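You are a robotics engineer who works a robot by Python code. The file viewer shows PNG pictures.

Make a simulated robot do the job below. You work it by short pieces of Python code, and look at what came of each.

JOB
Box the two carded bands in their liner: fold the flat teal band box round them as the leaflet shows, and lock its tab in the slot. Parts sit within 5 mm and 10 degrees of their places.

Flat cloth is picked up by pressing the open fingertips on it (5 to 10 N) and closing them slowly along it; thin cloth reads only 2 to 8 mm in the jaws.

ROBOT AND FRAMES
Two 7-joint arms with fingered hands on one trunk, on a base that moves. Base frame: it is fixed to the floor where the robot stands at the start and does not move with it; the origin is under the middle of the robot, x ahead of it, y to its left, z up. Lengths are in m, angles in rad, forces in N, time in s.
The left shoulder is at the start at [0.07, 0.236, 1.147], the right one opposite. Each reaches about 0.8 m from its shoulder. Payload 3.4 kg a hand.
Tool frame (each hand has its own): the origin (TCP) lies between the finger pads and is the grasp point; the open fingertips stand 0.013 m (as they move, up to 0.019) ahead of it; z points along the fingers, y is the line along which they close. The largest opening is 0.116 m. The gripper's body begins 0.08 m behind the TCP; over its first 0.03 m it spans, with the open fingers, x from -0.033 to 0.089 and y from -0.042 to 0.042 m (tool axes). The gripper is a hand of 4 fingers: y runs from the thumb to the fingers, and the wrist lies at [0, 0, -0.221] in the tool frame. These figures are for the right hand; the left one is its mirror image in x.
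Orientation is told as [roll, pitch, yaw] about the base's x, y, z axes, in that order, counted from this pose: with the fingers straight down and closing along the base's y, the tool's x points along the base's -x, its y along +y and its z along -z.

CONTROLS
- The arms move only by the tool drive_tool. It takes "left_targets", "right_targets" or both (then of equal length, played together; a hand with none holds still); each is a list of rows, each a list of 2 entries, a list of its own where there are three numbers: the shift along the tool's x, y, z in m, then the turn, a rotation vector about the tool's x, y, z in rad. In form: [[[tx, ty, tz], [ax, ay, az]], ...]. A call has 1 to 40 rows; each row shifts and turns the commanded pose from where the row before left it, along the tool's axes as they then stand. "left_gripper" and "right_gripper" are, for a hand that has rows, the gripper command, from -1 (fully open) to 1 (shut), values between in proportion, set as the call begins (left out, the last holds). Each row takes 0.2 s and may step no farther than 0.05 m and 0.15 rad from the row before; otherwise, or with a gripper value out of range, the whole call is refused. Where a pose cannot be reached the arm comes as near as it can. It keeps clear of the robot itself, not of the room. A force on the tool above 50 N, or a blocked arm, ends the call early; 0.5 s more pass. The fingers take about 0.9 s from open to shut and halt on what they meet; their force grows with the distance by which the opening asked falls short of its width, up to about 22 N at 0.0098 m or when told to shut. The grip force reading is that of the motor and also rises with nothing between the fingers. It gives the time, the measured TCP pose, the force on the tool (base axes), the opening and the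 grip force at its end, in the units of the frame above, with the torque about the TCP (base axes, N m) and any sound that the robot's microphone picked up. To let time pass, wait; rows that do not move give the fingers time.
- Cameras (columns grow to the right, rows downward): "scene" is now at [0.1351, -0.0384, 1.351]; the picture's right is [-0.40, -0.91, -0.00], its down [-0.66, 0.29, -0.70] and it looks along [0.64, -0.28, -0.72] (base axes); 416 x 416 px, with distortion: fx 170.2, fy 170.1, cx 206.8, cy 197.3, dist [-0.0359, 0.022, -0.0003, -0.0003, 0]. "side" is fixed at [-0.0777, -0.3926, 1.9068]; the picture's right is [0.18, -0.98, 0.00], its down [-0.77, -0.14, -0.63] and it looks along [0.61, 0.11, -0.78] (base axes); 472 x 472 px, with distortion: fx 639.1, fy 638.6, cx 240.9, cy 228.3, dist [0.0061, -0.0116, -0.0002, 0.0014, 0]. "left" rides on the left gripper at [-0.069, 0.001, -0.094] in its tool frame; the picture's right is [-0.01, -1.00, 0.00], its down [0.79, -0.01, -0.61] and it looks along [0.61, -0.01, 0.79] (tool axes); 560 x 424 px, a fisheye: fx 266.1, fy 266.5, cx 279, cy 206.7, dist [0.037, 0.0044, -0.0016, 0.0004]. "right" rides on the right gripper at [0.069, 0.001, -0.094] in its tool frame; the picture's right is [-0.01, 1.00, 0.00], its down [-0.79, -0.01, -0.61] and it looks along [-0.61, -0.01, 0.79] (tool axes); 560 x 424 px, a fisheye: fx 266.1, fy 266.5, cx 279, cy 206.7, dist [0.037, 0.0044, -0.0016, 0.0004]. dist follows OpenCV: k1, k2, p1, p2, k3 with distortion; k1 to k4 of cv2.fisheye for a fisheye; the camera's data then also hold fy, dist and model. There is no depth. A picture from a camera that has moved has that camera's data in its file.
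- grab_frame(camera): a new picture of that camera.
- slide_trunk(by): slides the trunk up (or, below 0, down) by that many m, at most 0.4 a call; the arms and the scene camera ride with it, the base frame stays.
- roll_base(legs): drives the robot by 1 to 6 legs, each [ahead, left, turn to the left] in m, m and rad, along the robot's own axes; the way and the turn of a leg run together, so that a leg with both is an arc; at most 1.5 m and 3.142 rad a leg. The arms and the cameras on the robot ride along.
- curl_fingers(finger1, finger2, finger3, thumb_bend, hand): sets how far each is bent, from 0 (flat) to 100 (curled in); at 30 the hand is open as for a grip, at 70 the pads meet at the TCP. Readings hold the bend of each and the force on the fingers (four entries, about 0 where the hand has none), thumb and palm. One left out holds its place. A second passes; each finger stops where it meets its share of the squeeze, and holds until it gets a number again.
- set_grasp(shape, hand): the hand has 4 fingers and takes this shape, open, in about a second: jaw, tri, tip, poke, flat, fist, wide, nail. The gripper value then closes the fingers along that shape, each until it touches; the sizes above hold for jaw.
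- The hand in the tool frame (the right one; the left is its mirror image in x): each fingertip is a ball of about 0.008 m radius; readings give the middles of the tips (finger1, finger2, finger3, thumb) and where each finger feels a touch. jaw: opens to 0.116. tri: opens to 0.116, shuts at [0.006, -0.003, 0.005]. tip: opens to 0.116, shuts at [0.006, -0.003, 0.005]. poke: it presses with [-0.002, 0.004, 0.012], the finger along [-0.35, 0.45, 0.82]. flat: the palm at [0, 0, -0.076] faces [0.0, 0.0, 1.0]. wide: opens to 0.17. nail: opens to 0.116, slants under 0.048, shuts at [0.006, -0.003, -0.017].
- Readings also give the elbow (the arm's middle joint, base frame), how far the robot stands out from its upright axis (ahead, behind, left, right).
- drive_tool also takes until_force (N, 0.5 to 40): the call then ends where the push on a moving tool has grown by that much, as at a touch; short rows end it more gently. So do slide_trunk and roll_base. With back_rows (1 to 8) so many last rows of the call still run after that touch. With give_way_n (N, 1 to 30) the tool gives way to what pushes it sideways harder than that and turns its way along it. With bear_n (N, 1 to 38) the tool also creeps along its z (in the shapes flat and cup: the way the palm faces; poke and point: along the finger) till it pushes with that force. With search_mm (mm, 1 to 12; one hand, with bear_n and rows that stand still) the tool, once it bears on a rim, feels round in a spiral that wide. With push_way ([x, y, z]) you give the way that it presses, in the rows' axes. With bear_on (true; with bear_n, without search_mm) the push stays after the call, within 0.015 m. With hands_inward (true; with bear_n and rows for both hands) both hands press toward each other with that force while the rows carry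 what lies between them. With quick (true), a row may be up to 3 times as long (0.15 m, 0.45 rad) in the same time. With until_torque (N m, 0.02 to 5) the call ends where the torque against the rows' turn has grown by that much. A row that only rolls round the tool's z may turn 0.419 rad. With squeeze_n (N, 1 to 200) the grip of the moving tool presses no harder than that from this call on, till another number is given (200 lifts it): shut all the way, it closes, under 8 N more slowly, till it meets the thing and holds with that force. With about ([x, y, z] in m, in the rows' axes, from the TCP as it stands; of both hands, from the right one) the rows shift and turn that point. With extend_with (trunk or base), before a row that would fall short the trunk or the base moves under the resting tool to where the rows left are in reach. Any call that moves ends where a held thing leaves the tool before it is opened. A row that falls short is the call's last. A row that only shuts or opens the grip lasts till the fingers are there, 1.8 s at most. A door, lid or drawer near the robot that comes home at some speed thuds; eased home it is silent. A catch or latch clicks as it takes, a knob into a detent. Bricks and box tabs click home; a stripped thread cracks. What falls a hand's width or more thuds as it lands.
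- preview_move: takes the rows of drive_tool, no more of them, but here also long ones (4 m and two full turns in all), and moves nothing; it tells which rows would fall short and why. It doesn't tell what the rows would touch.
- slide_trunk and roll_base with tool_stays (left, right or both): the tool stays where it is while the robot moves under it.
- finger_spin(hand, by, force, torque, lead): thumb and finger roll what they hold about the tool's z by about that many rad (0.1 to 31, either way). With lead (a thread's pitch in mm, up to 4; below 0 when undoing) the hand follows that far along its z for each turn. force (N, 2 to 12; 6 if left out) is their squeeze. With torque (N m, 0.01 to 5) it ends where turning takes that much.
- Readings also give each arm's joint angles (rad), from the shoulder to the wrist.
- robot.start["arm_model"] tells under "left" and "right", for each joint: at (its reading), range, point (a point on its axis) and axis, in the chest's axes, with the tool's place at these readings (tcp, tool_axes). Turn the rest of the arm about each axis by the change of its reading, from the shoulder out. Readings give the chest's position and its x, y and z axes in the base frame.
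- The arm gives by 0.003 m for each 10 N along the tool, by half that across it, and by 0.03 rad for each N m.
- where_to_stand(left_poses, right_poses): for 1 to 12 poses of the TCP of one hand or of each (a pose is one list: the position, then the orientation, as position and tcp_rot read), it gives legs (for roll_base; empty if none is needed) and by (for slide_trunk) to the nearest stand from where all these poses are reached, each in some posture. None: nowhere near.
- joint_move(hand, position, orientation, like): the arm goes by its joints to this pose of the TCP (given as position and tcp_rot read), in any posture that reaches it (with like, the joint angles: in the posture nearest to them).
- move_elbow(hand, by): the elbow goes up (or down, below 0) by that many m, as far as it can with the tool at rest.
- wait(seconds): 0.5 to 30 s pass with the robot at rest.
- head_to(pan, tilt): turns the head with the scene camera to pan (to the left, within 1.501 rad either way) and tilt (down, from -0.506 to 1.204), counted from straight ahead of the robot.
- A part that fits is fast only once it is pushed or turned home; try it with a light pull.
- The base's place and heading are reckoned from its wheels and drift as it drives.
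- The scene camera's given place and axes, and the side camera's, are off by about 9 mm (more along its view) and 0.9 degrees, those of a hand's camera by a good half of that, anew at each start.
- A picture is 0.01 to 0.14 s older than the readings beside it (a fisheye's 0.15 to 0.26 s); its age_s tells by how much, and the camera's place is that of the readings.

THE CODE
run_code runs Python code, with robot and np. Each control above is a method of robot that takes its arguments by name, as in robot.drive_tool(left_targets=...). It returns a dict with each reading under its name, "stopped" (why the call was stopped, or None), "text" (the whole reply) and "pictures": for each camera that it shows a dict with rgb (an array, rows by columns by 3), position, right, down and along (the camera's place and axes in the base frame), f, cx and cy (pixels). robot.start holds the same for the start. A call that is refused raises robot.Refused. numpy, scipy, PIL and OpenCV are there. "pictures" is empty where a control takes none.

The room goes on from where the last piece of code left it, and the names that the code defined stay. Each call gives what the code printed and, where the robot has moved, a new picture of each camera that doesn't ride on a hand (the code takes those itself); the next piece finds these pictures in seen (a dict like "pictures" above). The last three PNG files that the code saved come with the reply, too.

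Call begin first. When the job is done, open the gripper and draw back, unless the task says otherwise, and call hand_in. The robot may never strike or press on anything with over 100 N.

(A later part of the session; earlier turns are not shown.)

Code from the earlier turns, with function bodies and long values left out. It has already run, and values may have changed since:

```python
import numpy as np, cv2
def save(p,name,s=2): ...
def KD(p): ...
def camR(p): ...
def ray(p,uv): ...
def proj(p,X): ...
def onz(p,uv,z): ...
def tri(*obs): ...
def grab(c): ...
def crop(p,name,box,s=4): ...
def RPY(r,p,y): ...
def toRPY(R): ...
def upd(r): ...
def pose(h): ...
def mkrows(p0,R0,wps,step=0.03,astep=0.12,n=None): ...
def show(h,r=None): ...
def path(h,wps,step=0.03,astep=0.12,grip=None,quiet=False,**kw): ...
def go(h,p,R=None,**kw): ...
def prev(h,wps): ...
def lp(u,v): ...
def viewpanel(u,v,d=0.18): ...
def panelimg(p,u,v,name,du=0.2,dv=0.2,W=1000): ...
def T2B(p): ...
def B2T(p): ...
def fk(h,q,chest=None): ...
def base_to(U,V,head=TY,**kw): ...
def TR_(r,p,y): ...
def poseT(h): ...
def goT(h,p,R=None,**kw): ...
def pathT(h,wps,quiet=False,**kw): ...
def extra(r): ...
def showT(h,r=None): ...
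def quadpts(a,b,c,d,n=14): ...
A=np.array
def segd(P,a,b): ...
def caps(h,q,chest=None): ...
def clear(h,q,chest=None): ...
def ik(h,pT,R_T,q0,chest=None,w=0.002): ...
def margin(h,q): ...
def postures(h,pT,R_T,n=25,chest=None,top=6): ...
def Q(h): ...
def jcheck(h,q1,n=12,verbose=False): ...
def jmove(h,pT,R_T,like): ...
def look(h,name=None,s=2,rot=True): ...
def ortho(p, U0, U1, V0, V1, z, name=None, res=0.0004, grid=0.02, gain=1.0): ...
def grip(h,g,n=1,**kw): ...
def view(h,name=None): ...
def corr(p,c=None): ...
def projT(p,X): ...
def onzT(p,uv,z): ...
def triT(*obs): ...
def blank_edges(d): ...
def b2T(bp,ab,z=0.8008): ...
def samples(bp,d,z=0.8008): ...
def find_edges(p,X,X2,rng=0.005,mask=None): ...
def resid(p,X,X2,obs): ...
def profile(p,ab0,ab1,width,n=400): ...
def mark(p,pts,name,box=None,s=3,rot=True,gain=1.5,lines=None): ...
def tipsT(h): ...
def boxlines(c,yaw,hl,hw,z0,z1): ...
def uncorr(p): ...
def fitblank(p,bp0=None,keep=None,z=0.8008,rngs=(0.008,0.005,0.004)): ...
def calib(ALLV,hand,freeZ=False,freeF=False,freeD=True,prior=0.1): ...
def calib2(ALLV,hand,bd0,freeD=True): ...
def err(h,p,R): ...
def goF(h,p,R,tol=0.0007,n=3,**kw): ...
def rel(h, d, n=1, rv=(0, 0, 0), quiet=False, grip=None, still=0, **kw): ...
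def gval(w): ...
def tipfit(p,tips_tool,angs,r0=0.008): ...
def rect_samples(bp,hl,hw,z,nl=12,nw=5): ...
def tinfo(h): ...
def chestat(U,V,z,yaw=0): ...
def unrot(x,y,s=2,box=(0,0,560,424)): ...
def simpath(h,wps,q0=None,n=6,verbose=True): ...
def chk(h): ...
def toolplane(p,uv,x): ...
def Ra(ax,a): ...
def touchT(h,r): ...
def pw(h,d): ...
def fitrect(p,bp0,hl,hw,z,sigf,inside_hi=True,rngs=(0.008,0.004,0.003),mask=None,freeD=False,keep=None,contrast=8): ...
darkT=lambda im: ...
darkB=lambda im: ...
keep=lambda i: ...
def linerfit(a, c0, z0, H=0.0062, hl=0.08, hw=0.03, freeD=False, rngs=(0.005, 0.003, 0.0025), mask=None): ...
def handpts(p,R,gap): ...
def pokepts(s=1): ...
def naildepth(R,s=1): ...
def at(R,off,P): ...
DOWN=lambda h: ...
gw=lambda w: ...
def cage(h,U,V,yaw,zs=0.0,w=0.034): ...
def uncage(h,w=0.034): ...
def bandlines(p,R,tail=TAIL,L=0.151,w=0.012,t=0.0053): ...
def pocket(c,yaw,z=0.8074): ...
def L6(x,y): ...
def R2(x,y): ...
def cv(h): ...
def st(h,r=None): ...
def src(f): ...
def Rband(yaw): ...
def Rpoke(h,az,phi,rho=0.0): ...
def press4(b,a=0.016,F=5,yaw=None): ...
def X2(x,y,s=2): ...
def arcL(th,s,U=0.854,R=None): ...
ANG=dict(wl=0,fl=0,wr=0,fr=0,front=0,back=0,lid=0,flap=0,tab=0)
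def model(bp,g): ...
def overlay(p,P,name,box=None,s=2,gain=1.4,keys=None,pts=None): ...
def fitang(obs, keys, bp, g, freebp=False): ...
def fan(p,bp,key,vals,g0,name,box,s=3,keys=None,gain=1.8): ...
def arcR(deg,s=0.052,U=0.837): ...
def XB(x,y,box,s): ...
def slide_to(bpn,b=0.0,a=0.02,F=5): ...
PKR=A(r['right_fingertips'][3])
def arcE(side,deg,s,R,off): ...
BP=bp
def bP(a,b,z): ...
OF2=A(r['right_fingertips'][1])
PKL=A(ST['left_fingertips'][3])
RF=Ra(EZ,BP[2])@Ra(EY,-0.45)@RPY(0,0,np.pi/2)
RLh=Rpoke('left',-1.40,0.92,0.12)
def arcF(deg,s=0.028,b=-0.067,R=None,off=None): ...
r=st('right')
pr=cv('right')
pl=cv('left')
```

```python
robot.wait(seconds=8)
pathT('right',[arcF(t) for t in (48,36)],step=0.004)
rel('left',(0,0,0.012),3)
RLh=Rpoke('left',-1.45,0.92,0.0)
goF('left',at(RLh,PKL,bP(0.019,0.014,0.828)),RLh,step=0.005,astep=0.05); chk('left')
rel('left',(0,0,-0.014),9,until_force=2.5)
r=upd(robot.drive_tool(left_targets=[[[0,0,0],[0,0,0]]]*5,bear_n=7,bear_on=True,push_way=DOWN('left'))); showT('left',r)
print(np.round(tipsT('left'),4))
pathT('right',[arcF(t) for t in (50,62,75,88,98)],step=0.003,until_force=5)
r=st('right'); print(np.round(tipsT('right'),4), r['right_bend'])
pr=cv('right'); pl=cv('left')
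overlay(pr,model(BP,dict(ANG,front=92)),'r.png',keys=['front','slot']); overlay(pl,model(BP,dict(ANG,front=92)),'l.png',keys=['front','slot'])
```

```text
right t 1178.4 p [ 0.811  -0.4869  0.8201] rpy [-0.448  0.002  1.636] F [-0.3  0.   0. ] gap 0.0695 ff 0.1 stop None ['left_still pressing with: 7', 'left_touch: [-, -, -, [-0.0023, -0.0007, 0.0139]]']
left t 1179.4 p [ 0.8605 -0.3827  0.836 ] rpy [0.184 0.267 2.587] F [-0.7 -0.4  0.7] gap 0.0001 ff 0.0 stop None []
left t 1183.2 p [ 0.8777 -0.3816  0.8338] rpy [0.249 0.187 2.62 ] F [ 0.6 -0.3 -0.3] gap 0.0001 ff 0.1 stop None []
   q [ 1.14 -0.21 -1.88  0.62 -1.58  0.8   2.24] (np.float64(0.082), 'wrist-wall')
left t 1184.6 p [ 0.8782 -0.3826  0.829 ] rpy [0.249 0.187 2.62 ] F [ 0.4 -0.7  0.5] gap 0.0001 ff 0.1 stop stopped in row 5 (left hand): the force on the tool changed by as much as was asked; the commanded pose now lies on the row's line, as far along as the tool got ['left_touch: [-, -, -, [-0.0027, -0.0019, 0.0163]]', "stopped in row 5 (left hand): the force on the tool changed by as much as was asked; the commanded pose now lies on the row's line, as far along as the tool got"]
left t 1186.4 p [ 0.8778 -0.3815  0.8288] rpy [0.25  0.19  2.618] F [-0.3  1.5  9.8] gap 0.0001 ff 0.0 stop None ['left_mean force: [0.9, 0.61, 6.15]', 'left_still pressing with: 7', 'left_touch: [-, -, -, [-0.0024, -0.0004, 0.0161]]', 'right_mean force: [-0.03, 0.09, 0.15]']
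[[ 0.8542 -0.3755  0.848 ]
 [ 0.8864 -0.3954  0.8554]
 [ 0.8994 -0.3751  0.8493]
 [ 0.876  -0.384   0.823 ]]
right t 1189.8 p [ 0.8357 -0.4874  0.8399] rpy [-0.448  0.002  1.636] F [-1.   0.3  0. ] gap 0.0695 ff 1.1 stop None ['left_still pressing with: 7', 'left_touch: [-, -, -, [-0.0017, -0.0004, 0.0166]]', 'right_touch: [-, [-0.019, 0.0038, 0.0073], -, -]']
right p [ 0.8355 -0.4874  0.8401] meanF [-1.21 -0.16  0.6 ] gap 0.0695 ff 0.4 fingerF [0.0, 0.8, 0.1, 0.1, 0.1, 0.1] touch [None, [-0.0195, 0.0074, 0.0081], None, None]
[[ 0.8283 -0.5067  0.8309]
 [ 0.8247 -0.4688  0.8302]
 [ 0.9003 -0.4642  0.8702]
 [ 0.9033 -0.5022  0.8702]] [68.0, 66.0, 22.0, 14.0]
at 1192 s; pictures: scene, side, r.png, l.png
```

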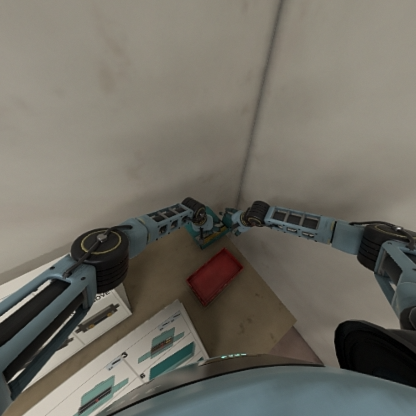

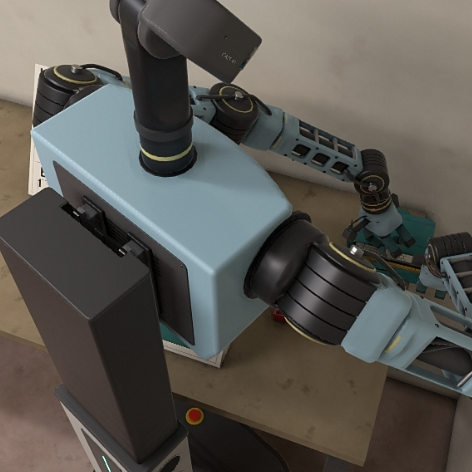

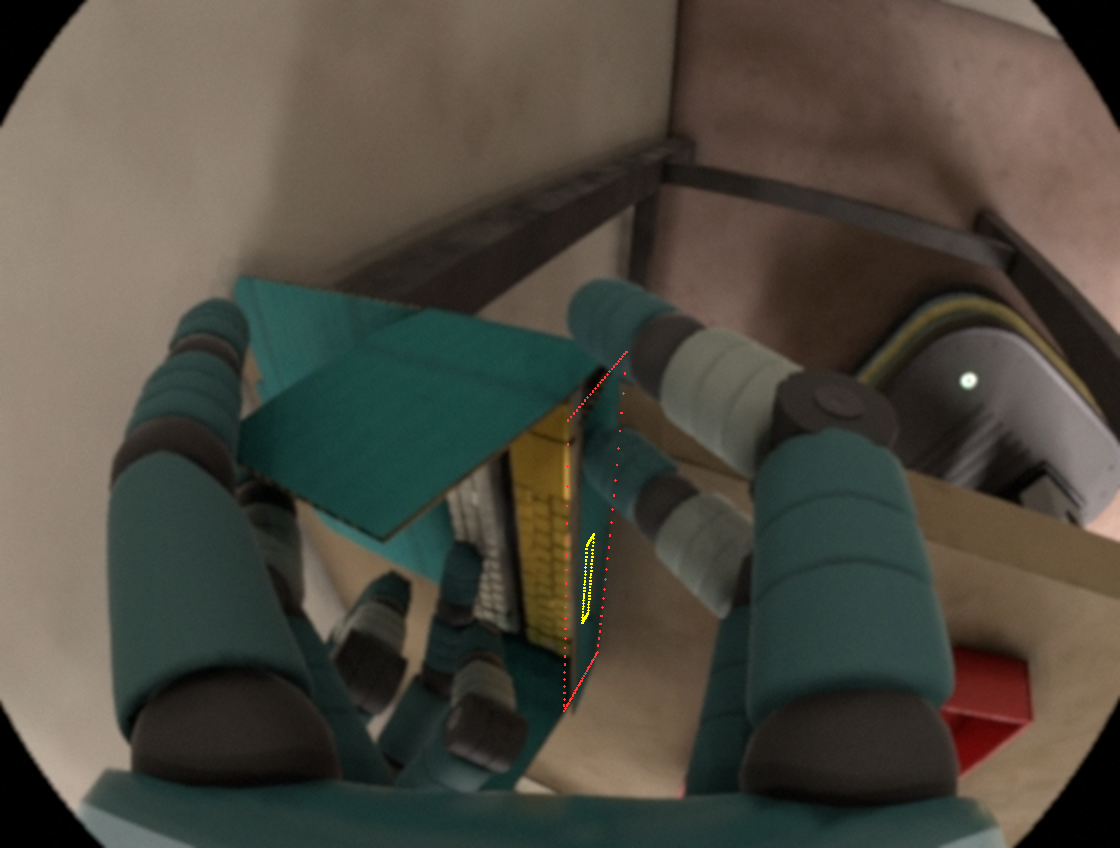

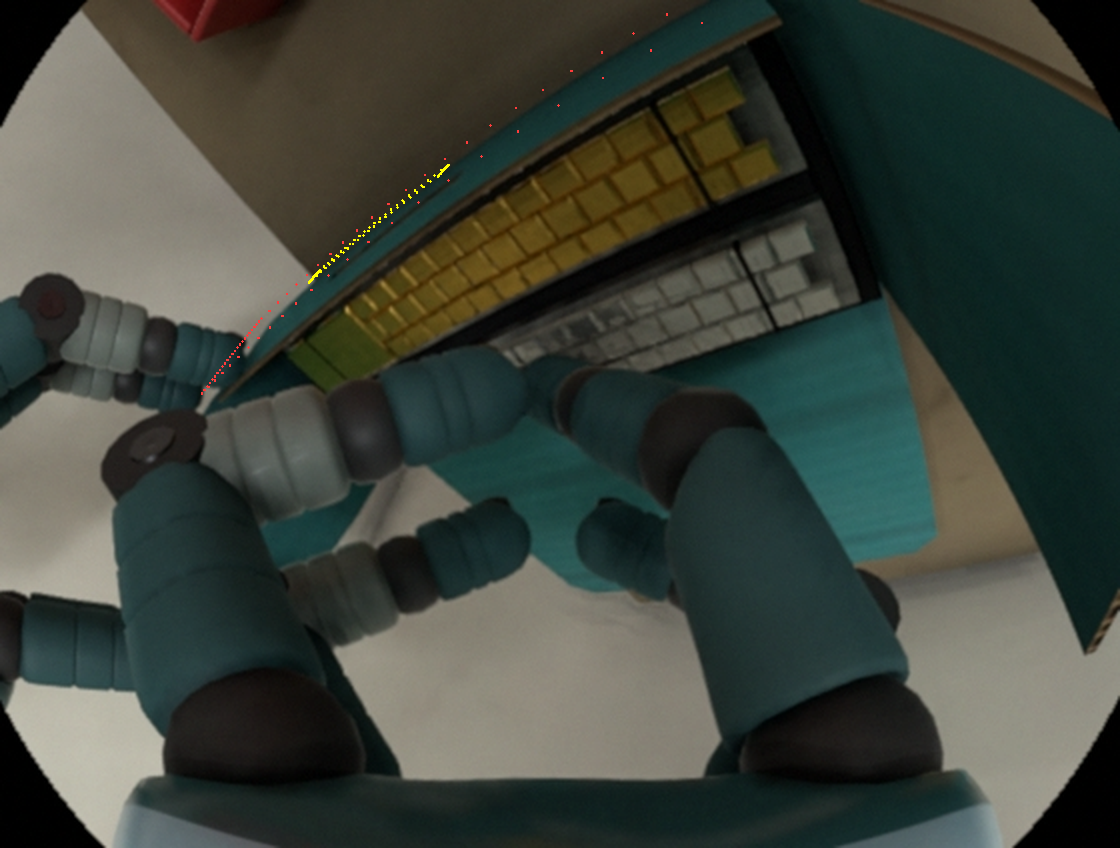

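```python
pathT('right',[arcF(t,s=0.027) for t in (107,116)],step=0.002,until_force=3)
r=st('right'); print(np.round(tipsT('right'),4), r['right_bend'])
pr=cv('right'); pl=cv('left')
overlay(pr,model(BP,dict(ANG,front=108)),'r.png',keys=['front','slot'],box=(200,120,400,400),s=3); overlay(pl,model(BP,dict(ANG,front=108)),'l.png',keys=['front','slot'])
```

```text
right t 1194.1 p [ 0.8438 -0.4837  0.8394] rpy [-0.447  0.001  1.637] F [-2.4  0.1  1.4] gap 0.0698 ff 1.4 stop None ['left_still pressing with: 7', 'left_touch: [-, -, -, [-0.0023, -0.0028, 0.0166]]', 'right_touch: [-, [-0.0182, 0.0043, 0.0085], -, -]']
right p [ 0.8447 -0.4832  0.8385] meanF [-1.16 -0.12  0.33] gap 0.0697 ff 0.1 fingerF [0.1, 0.6, 0.0, 0.0, 0.1, 0.0] touch [None, [-0.0197, 0.0094, 0.008], None, None]
[[ 0.8375 -0.5025  0.8292]
 [ 0.8318 -0.4654  0.8285]
 [ 0.9095 -0.4601  0.8686]
 [ 0.9126 -0.4981  0.8685]] [68.0, 65.0, 22.0, 14.0]
at 1196 s; pictures: scene, side, r.png, l.png
```

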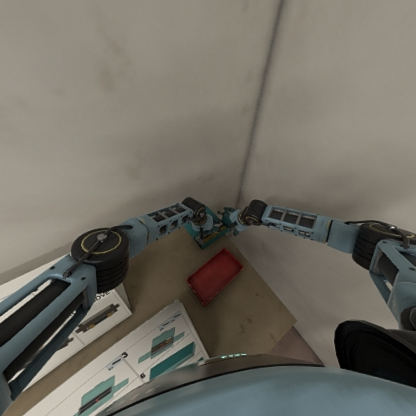

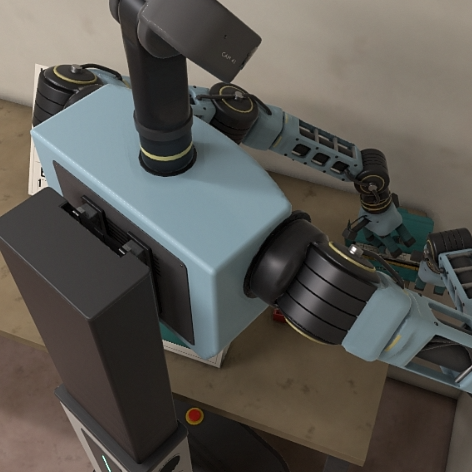

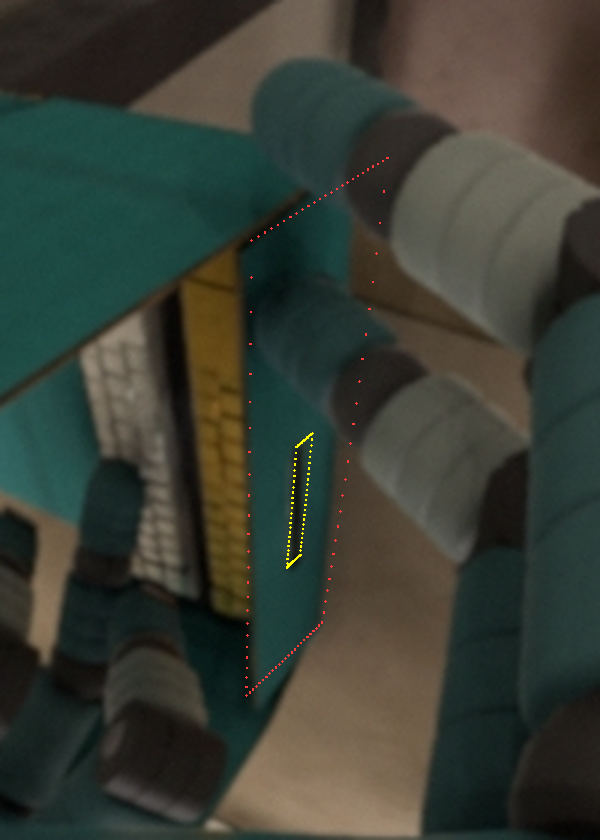

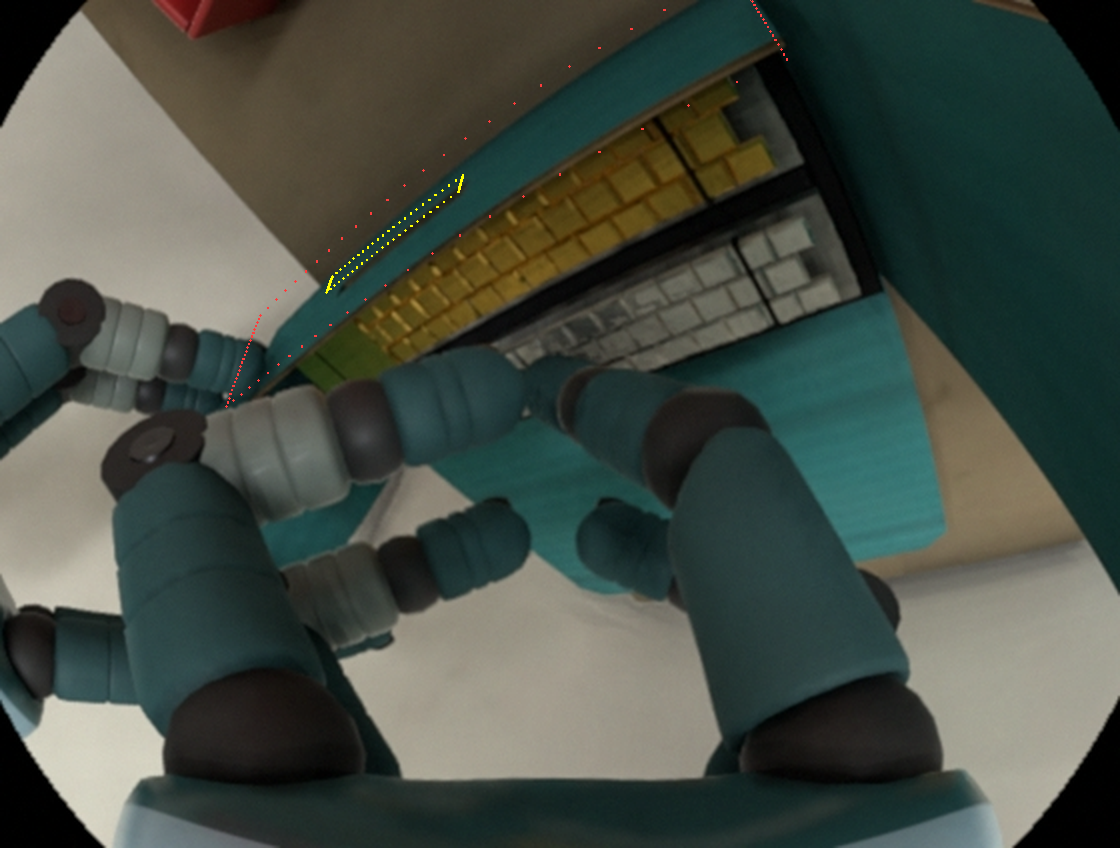

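```python
Bx=(200,120)
obs=[(pr,XB(253,707,Bx,3),'front',2),(pr,XB(328,622,Bx,3),'front',3),(pr,XB(240,250,Bx,3),'front',1),(pl,X2(782,45),'front',2),(pl,X2(279,330),'front',0),(pl,X2(945,522),'lid',2)]
b,g=fitang(obs,['front'],BP,dict(ANG,front=100),True)
robot.wait(seconds=15); r=st('right')
pr=cv('right'); pl=cv('left')
overlay(pr,model(b,g),'r.png'); overlay(pl,model(b,g),'l.png')
```

```text
{'front': 100.2} [ 0.8636 -0.3961  0.0957] res px [-0.2 -1.4 -4.  -0.5 -2.1 -1.8  1.  -2.2 -1.9 -0.4 -2.3 -1.3]
right p [ 0.8442 -0.483   0.8399] meanF [-1.05  0.17 -0.29] gap 0.0698 ff 0.6 fingerF [0.0, 0.4, 0.1, 0.0, 0.1, 0.1] touch [None, [-0.0189, 0.0059, 0.0093], None, None]
at 1213 s; pictures: scene, side, r.png, l.png
```

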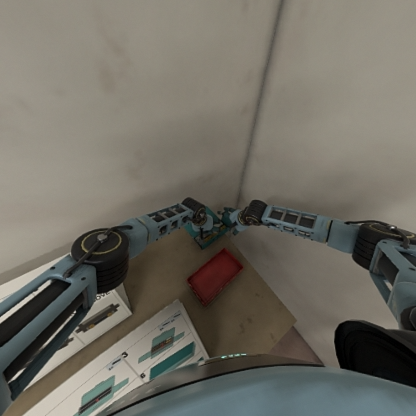

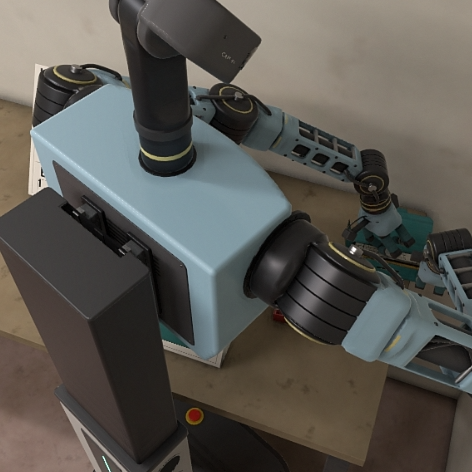

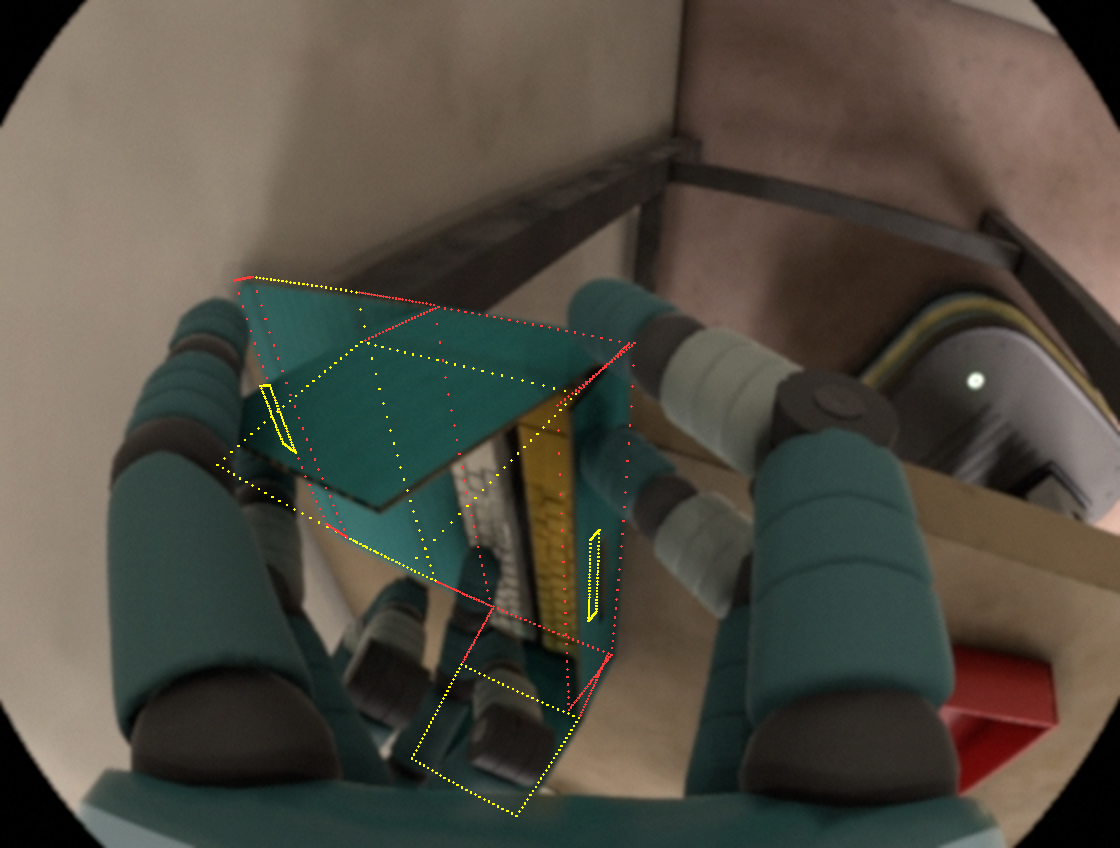

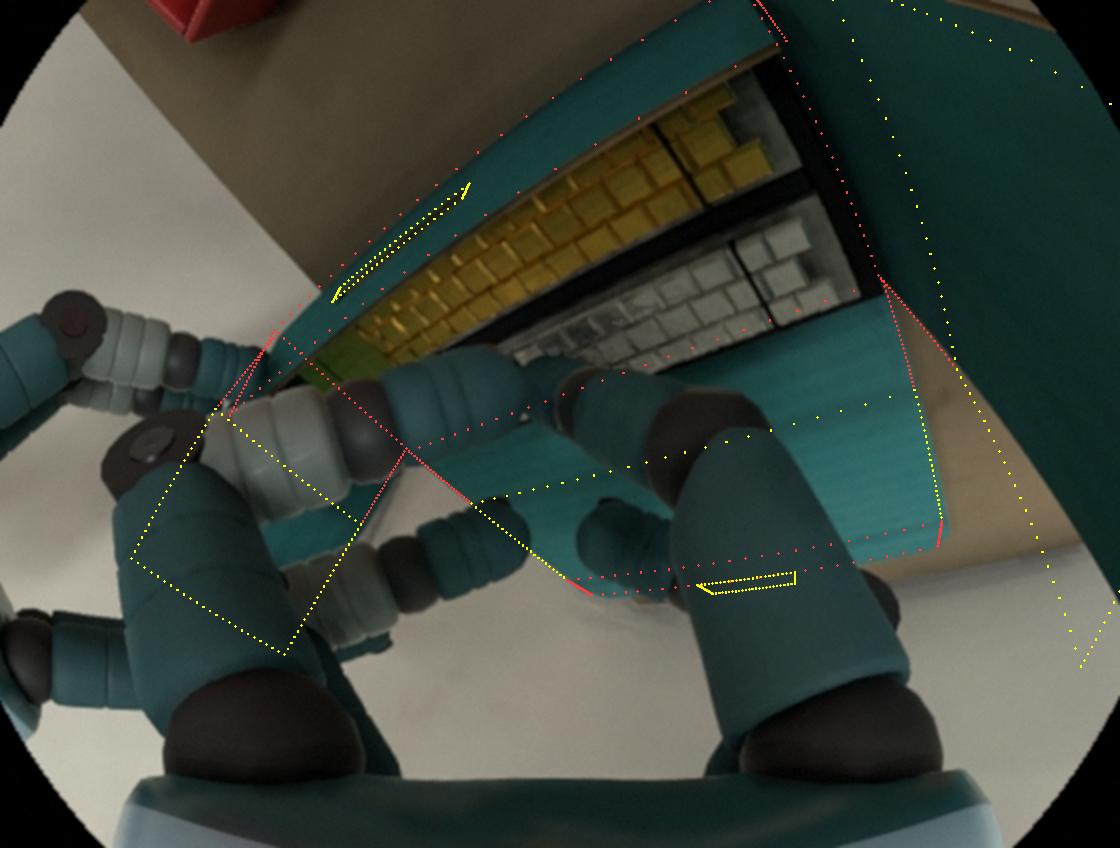

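```python
BP=b
rel('right',(0.002,0,-0.0007),2)
robot.wait(seconds=14)
rel('right',(-0.022,-0.002,0.002),7)
r=st('right'); print(np.round(tipsT('right'),4))
pr=cv('right'); pl=cv('left')
overlay(pr,model(BP,dict(ANG,front=85)),'r.png',keys=['front','slot','wr','fr']); overlay(pl,model(BP,dict(ANG,front=85)),'l.png',keys=['front','slot','wl','fl'])
```

```text
right t 1214.2 p [ 0.847  -0.4829  0.8396] rpy [-0.449  0.001  1.635] F [-0.6  0.4  0.4] gap 0.0698 ff 0.1 stop None ['left_still pressing with: 7', 'left_touch: [-, -, -, [-0.0024, -0.0006, 0.0152]]', 'right_touch: [-, [-0.0193, 0.0073, 0.009], -, -]']
right t 1230.2 p [ 0.8244 -0.4852  0.8399] rpy [-0.45   0.002  1.635] F [-0.6 -0.3 -0.2] gap 0.0698 ff 0.1 stop None ['left_still pressing with: 7', 'left_touch: [-, -, -, [-0.002, -0.0013, 0.0152]]']
right p [ 0.8243 -0.4851  0.8399] meanF [-0.08 -0.29 -0.15] gap 0.0698 ff 0.1 fingerF [0.1, 0.0, 0.1, 0.0, 0.0, 0.1] touch None
[[ 0.8171 -0.5044  0.8307]
 [ 0.8153 -0.4665  0.8308]
 [ 0.8891 -0.4617  0.8699]
 [ 0.8922 -0.4997  0.8699]]
at 1232 s; pictures: scene, side, r.png, l.png
```

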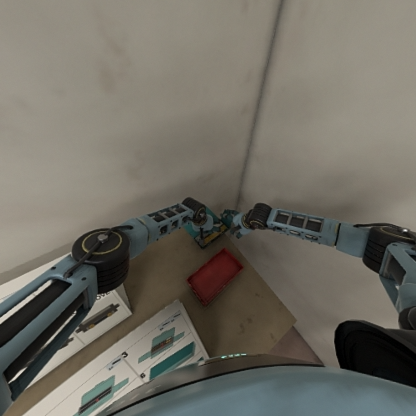

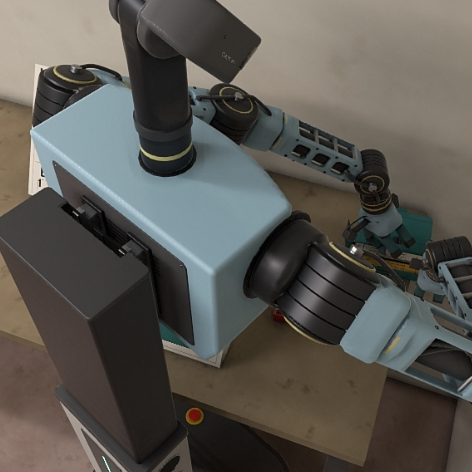

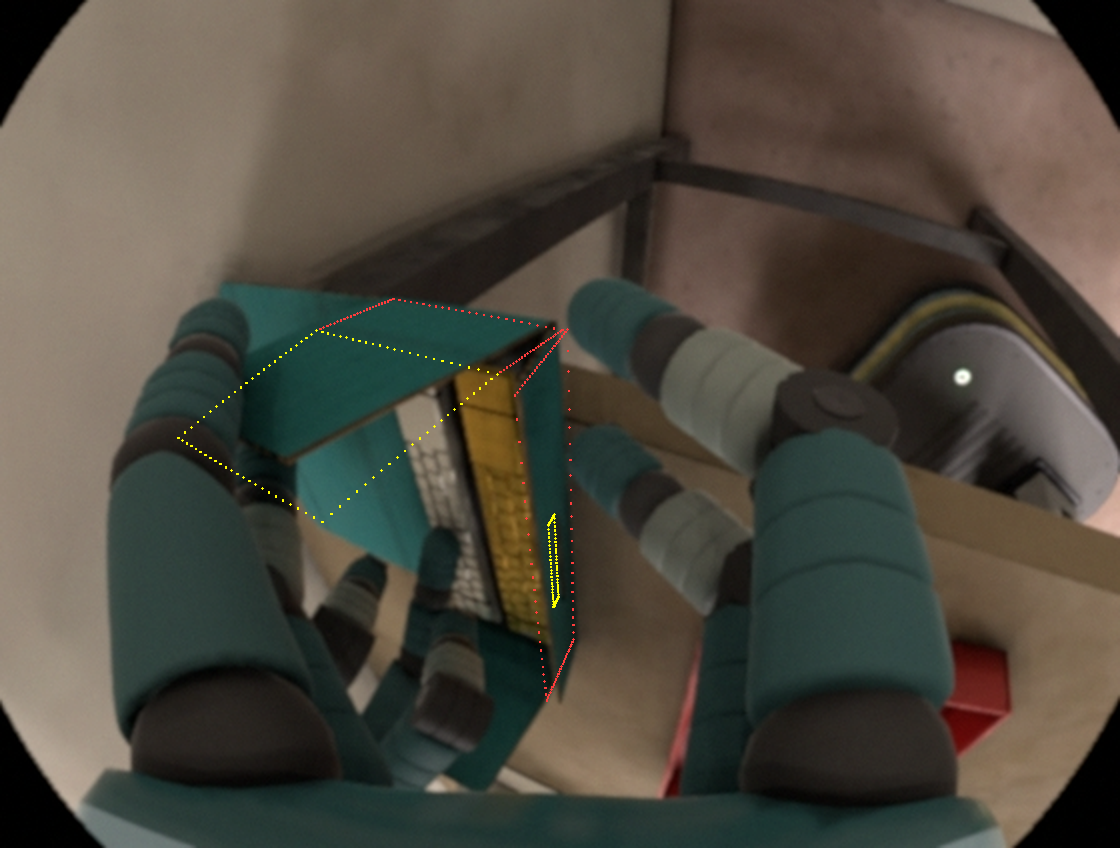

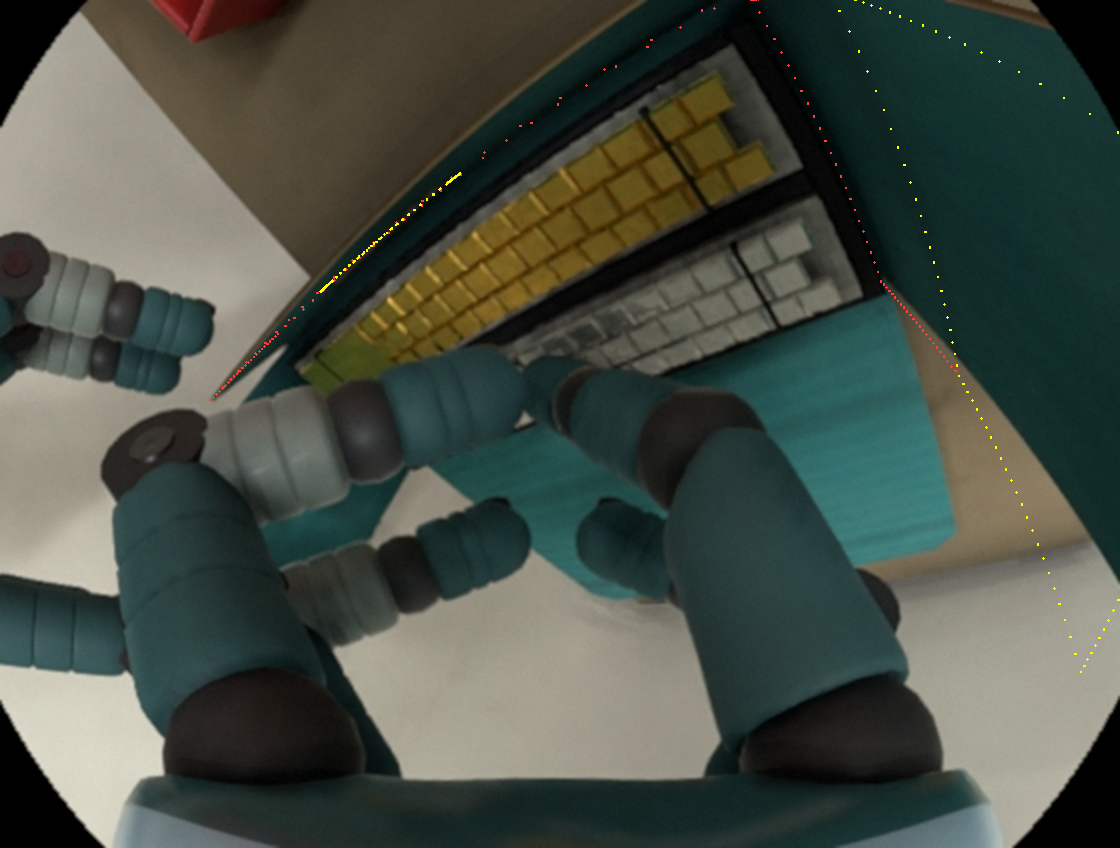

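```python
rel('right',(0,0,0.09),10)
rel('left',(0,0,0.10),10)
goT('left',A([0.80,-0.30,1.02]),Rpoke('left',-1.45,0.92,0.1),step=0.02); chk('left')
r=upd(robot.set_grasp(shape='jaw',hand='right'))
goT('right',A([0.85,-0.47,0.95]),RPY(0,0,np.pi/2),grip=-1)
r=st('right'); pr=cv('right'); pl=cv('left')
bp,n,e=fitblank(pr,A([0.865,-0.395,0.125])); print(bp,n,e)
overlay(pr,None,'r.png',gain=1.6); overlay(pl,None,'l.png',box=(130,0,430,260),s=4,gain=1.6)
```

```text
right t 1234.3 p [ 0.8228 -0.4854  0.9311] rpy [-0.448  0.003  1.638] F [-0.2 -0.9 -0.2] gap 0.0698 ff 0.1 stop None ['left_still pressing with: 7', 'left_touch: [-, -, -, [-0.0029, -0.0015, 0.0155]]']
left t 1237.0 p [ 0.8759 -0.3813  0.9265] rpy [0.248 0.19  2.618] F [ 0.6 -0.3  0. ] gap 0.0001 ff 0.1 stop None []
left t 1239.2 p [ 0.8027 -0.3015  1.021 ] rpy [0.203 0.251 2.554] F [-0.5  0.   0.3] gap 0.0001 ff 0.0 stop None []
   q [ 1.65  0.3  -1.86  1.84 -1.78  1.03  2.92] (np.float64(0.097), 'cam-leaflet')
right t 1241.4 p [ 0.8509 -0.4684  0.9508] rpy [-0.005 -0.002  1.571] F [-0.3 -0.6  0.2] gap 0.1156 ff 0.1 stop None []
right p [ 0.8513 -0.4686  0.9506] meanF [0.24 0.   0.04] gap 0.1156 ff 0.1 fingerF [0.0, 0.0, 0.0, 0.0, 0.1, 0.1] touch None
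[ 0.8669 -0.3968  0.1326] 22 0.00013
at 1243 s; pictures: scene, side, r.png, l.png
```

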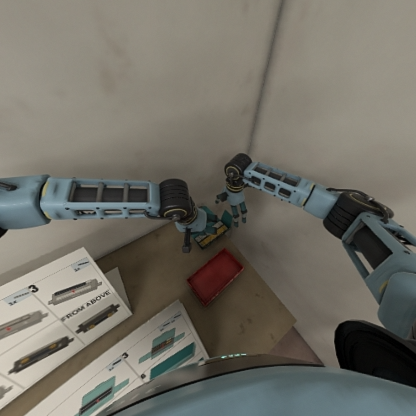

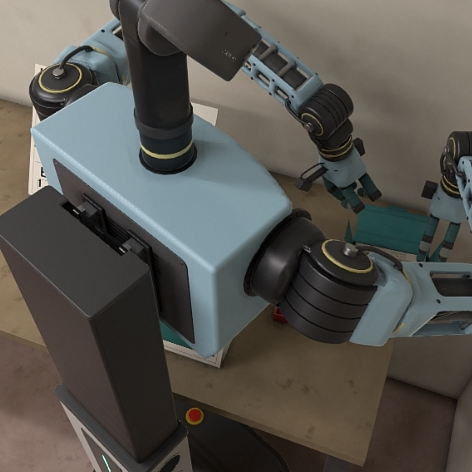

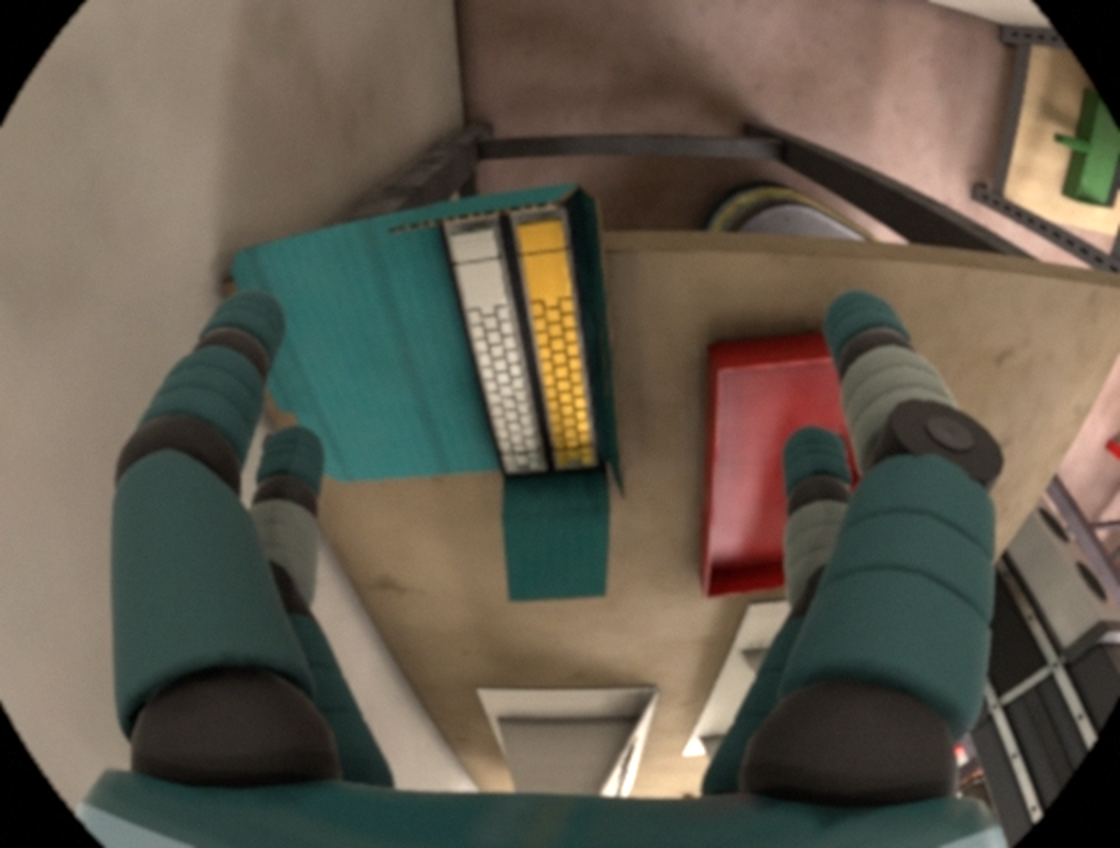

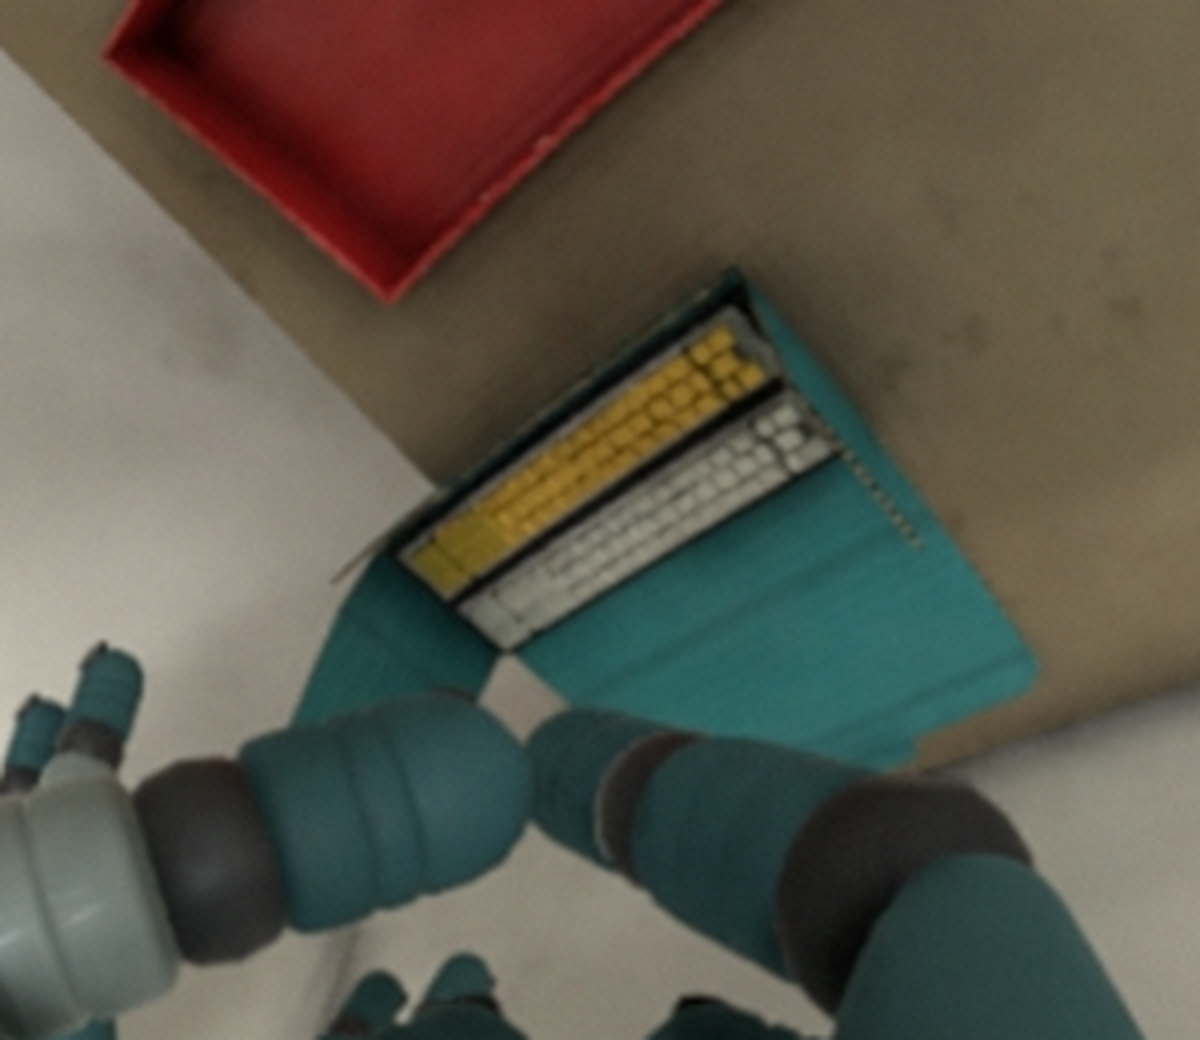

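```python
BP=np.array(bp).copy(); print(BP, ANG)
```

```text
[ 0.8669 -0.3968  0.1326] {'wl': 77, 'fl': 8, 'wr': 82, 'fr': 9, 'front': 0, 'back': 0, 'lid': 0, 'flap': 0, 'tab': 0}
at 1243 s; pictures: none, as the robot has not moved
```

```python
ANG['front']=80
from PIL import Image
r=robot.wait(seconds=0.5); upd(r) if 'upd' in globals() else None
showT('left'); showT('right')
ps=robot.grab_frame(camera='side')['pictures']['side']
pl=cv('left'); pr=cv('right')
M=model(BP,ANG)
print(M.keys())
overlay(pl,M,'/tmp/l.png',s=2)
overlay(pr,M,'/tmp/r.png',s=2)
Image.fromarray(ps['rgb']).resize((944,944),Image.LANCZOS).save('/tmp/s.png')
print(PKL,PKR)
```

```text
left t 1243.5 p [ 0.8029 -0.3012  1.021 ] rpy [0.203 0.249 2.554] F [-0.9 -0.1 -0.2] gap 0.0001 ff 0.1 stop None 
right t 1243.5 p [ 0.851  -0.4687  0.9506] rpy [-0.006 -0.001  1.57 ] F [0.7 0.1 0.1] gap 0.1156 ff 0.1 stop None 
dict_keys(['wl', 'fl', 'wr', 'fr', 'front', 'slot', 'back', 'lid', 'flap', 'tab'])
[-0.0017  0.0001  0.0051] [0.003  0.0024 0.0059]
at 1244 s; pictures: scene, side, l.png, r.png, s.png
```

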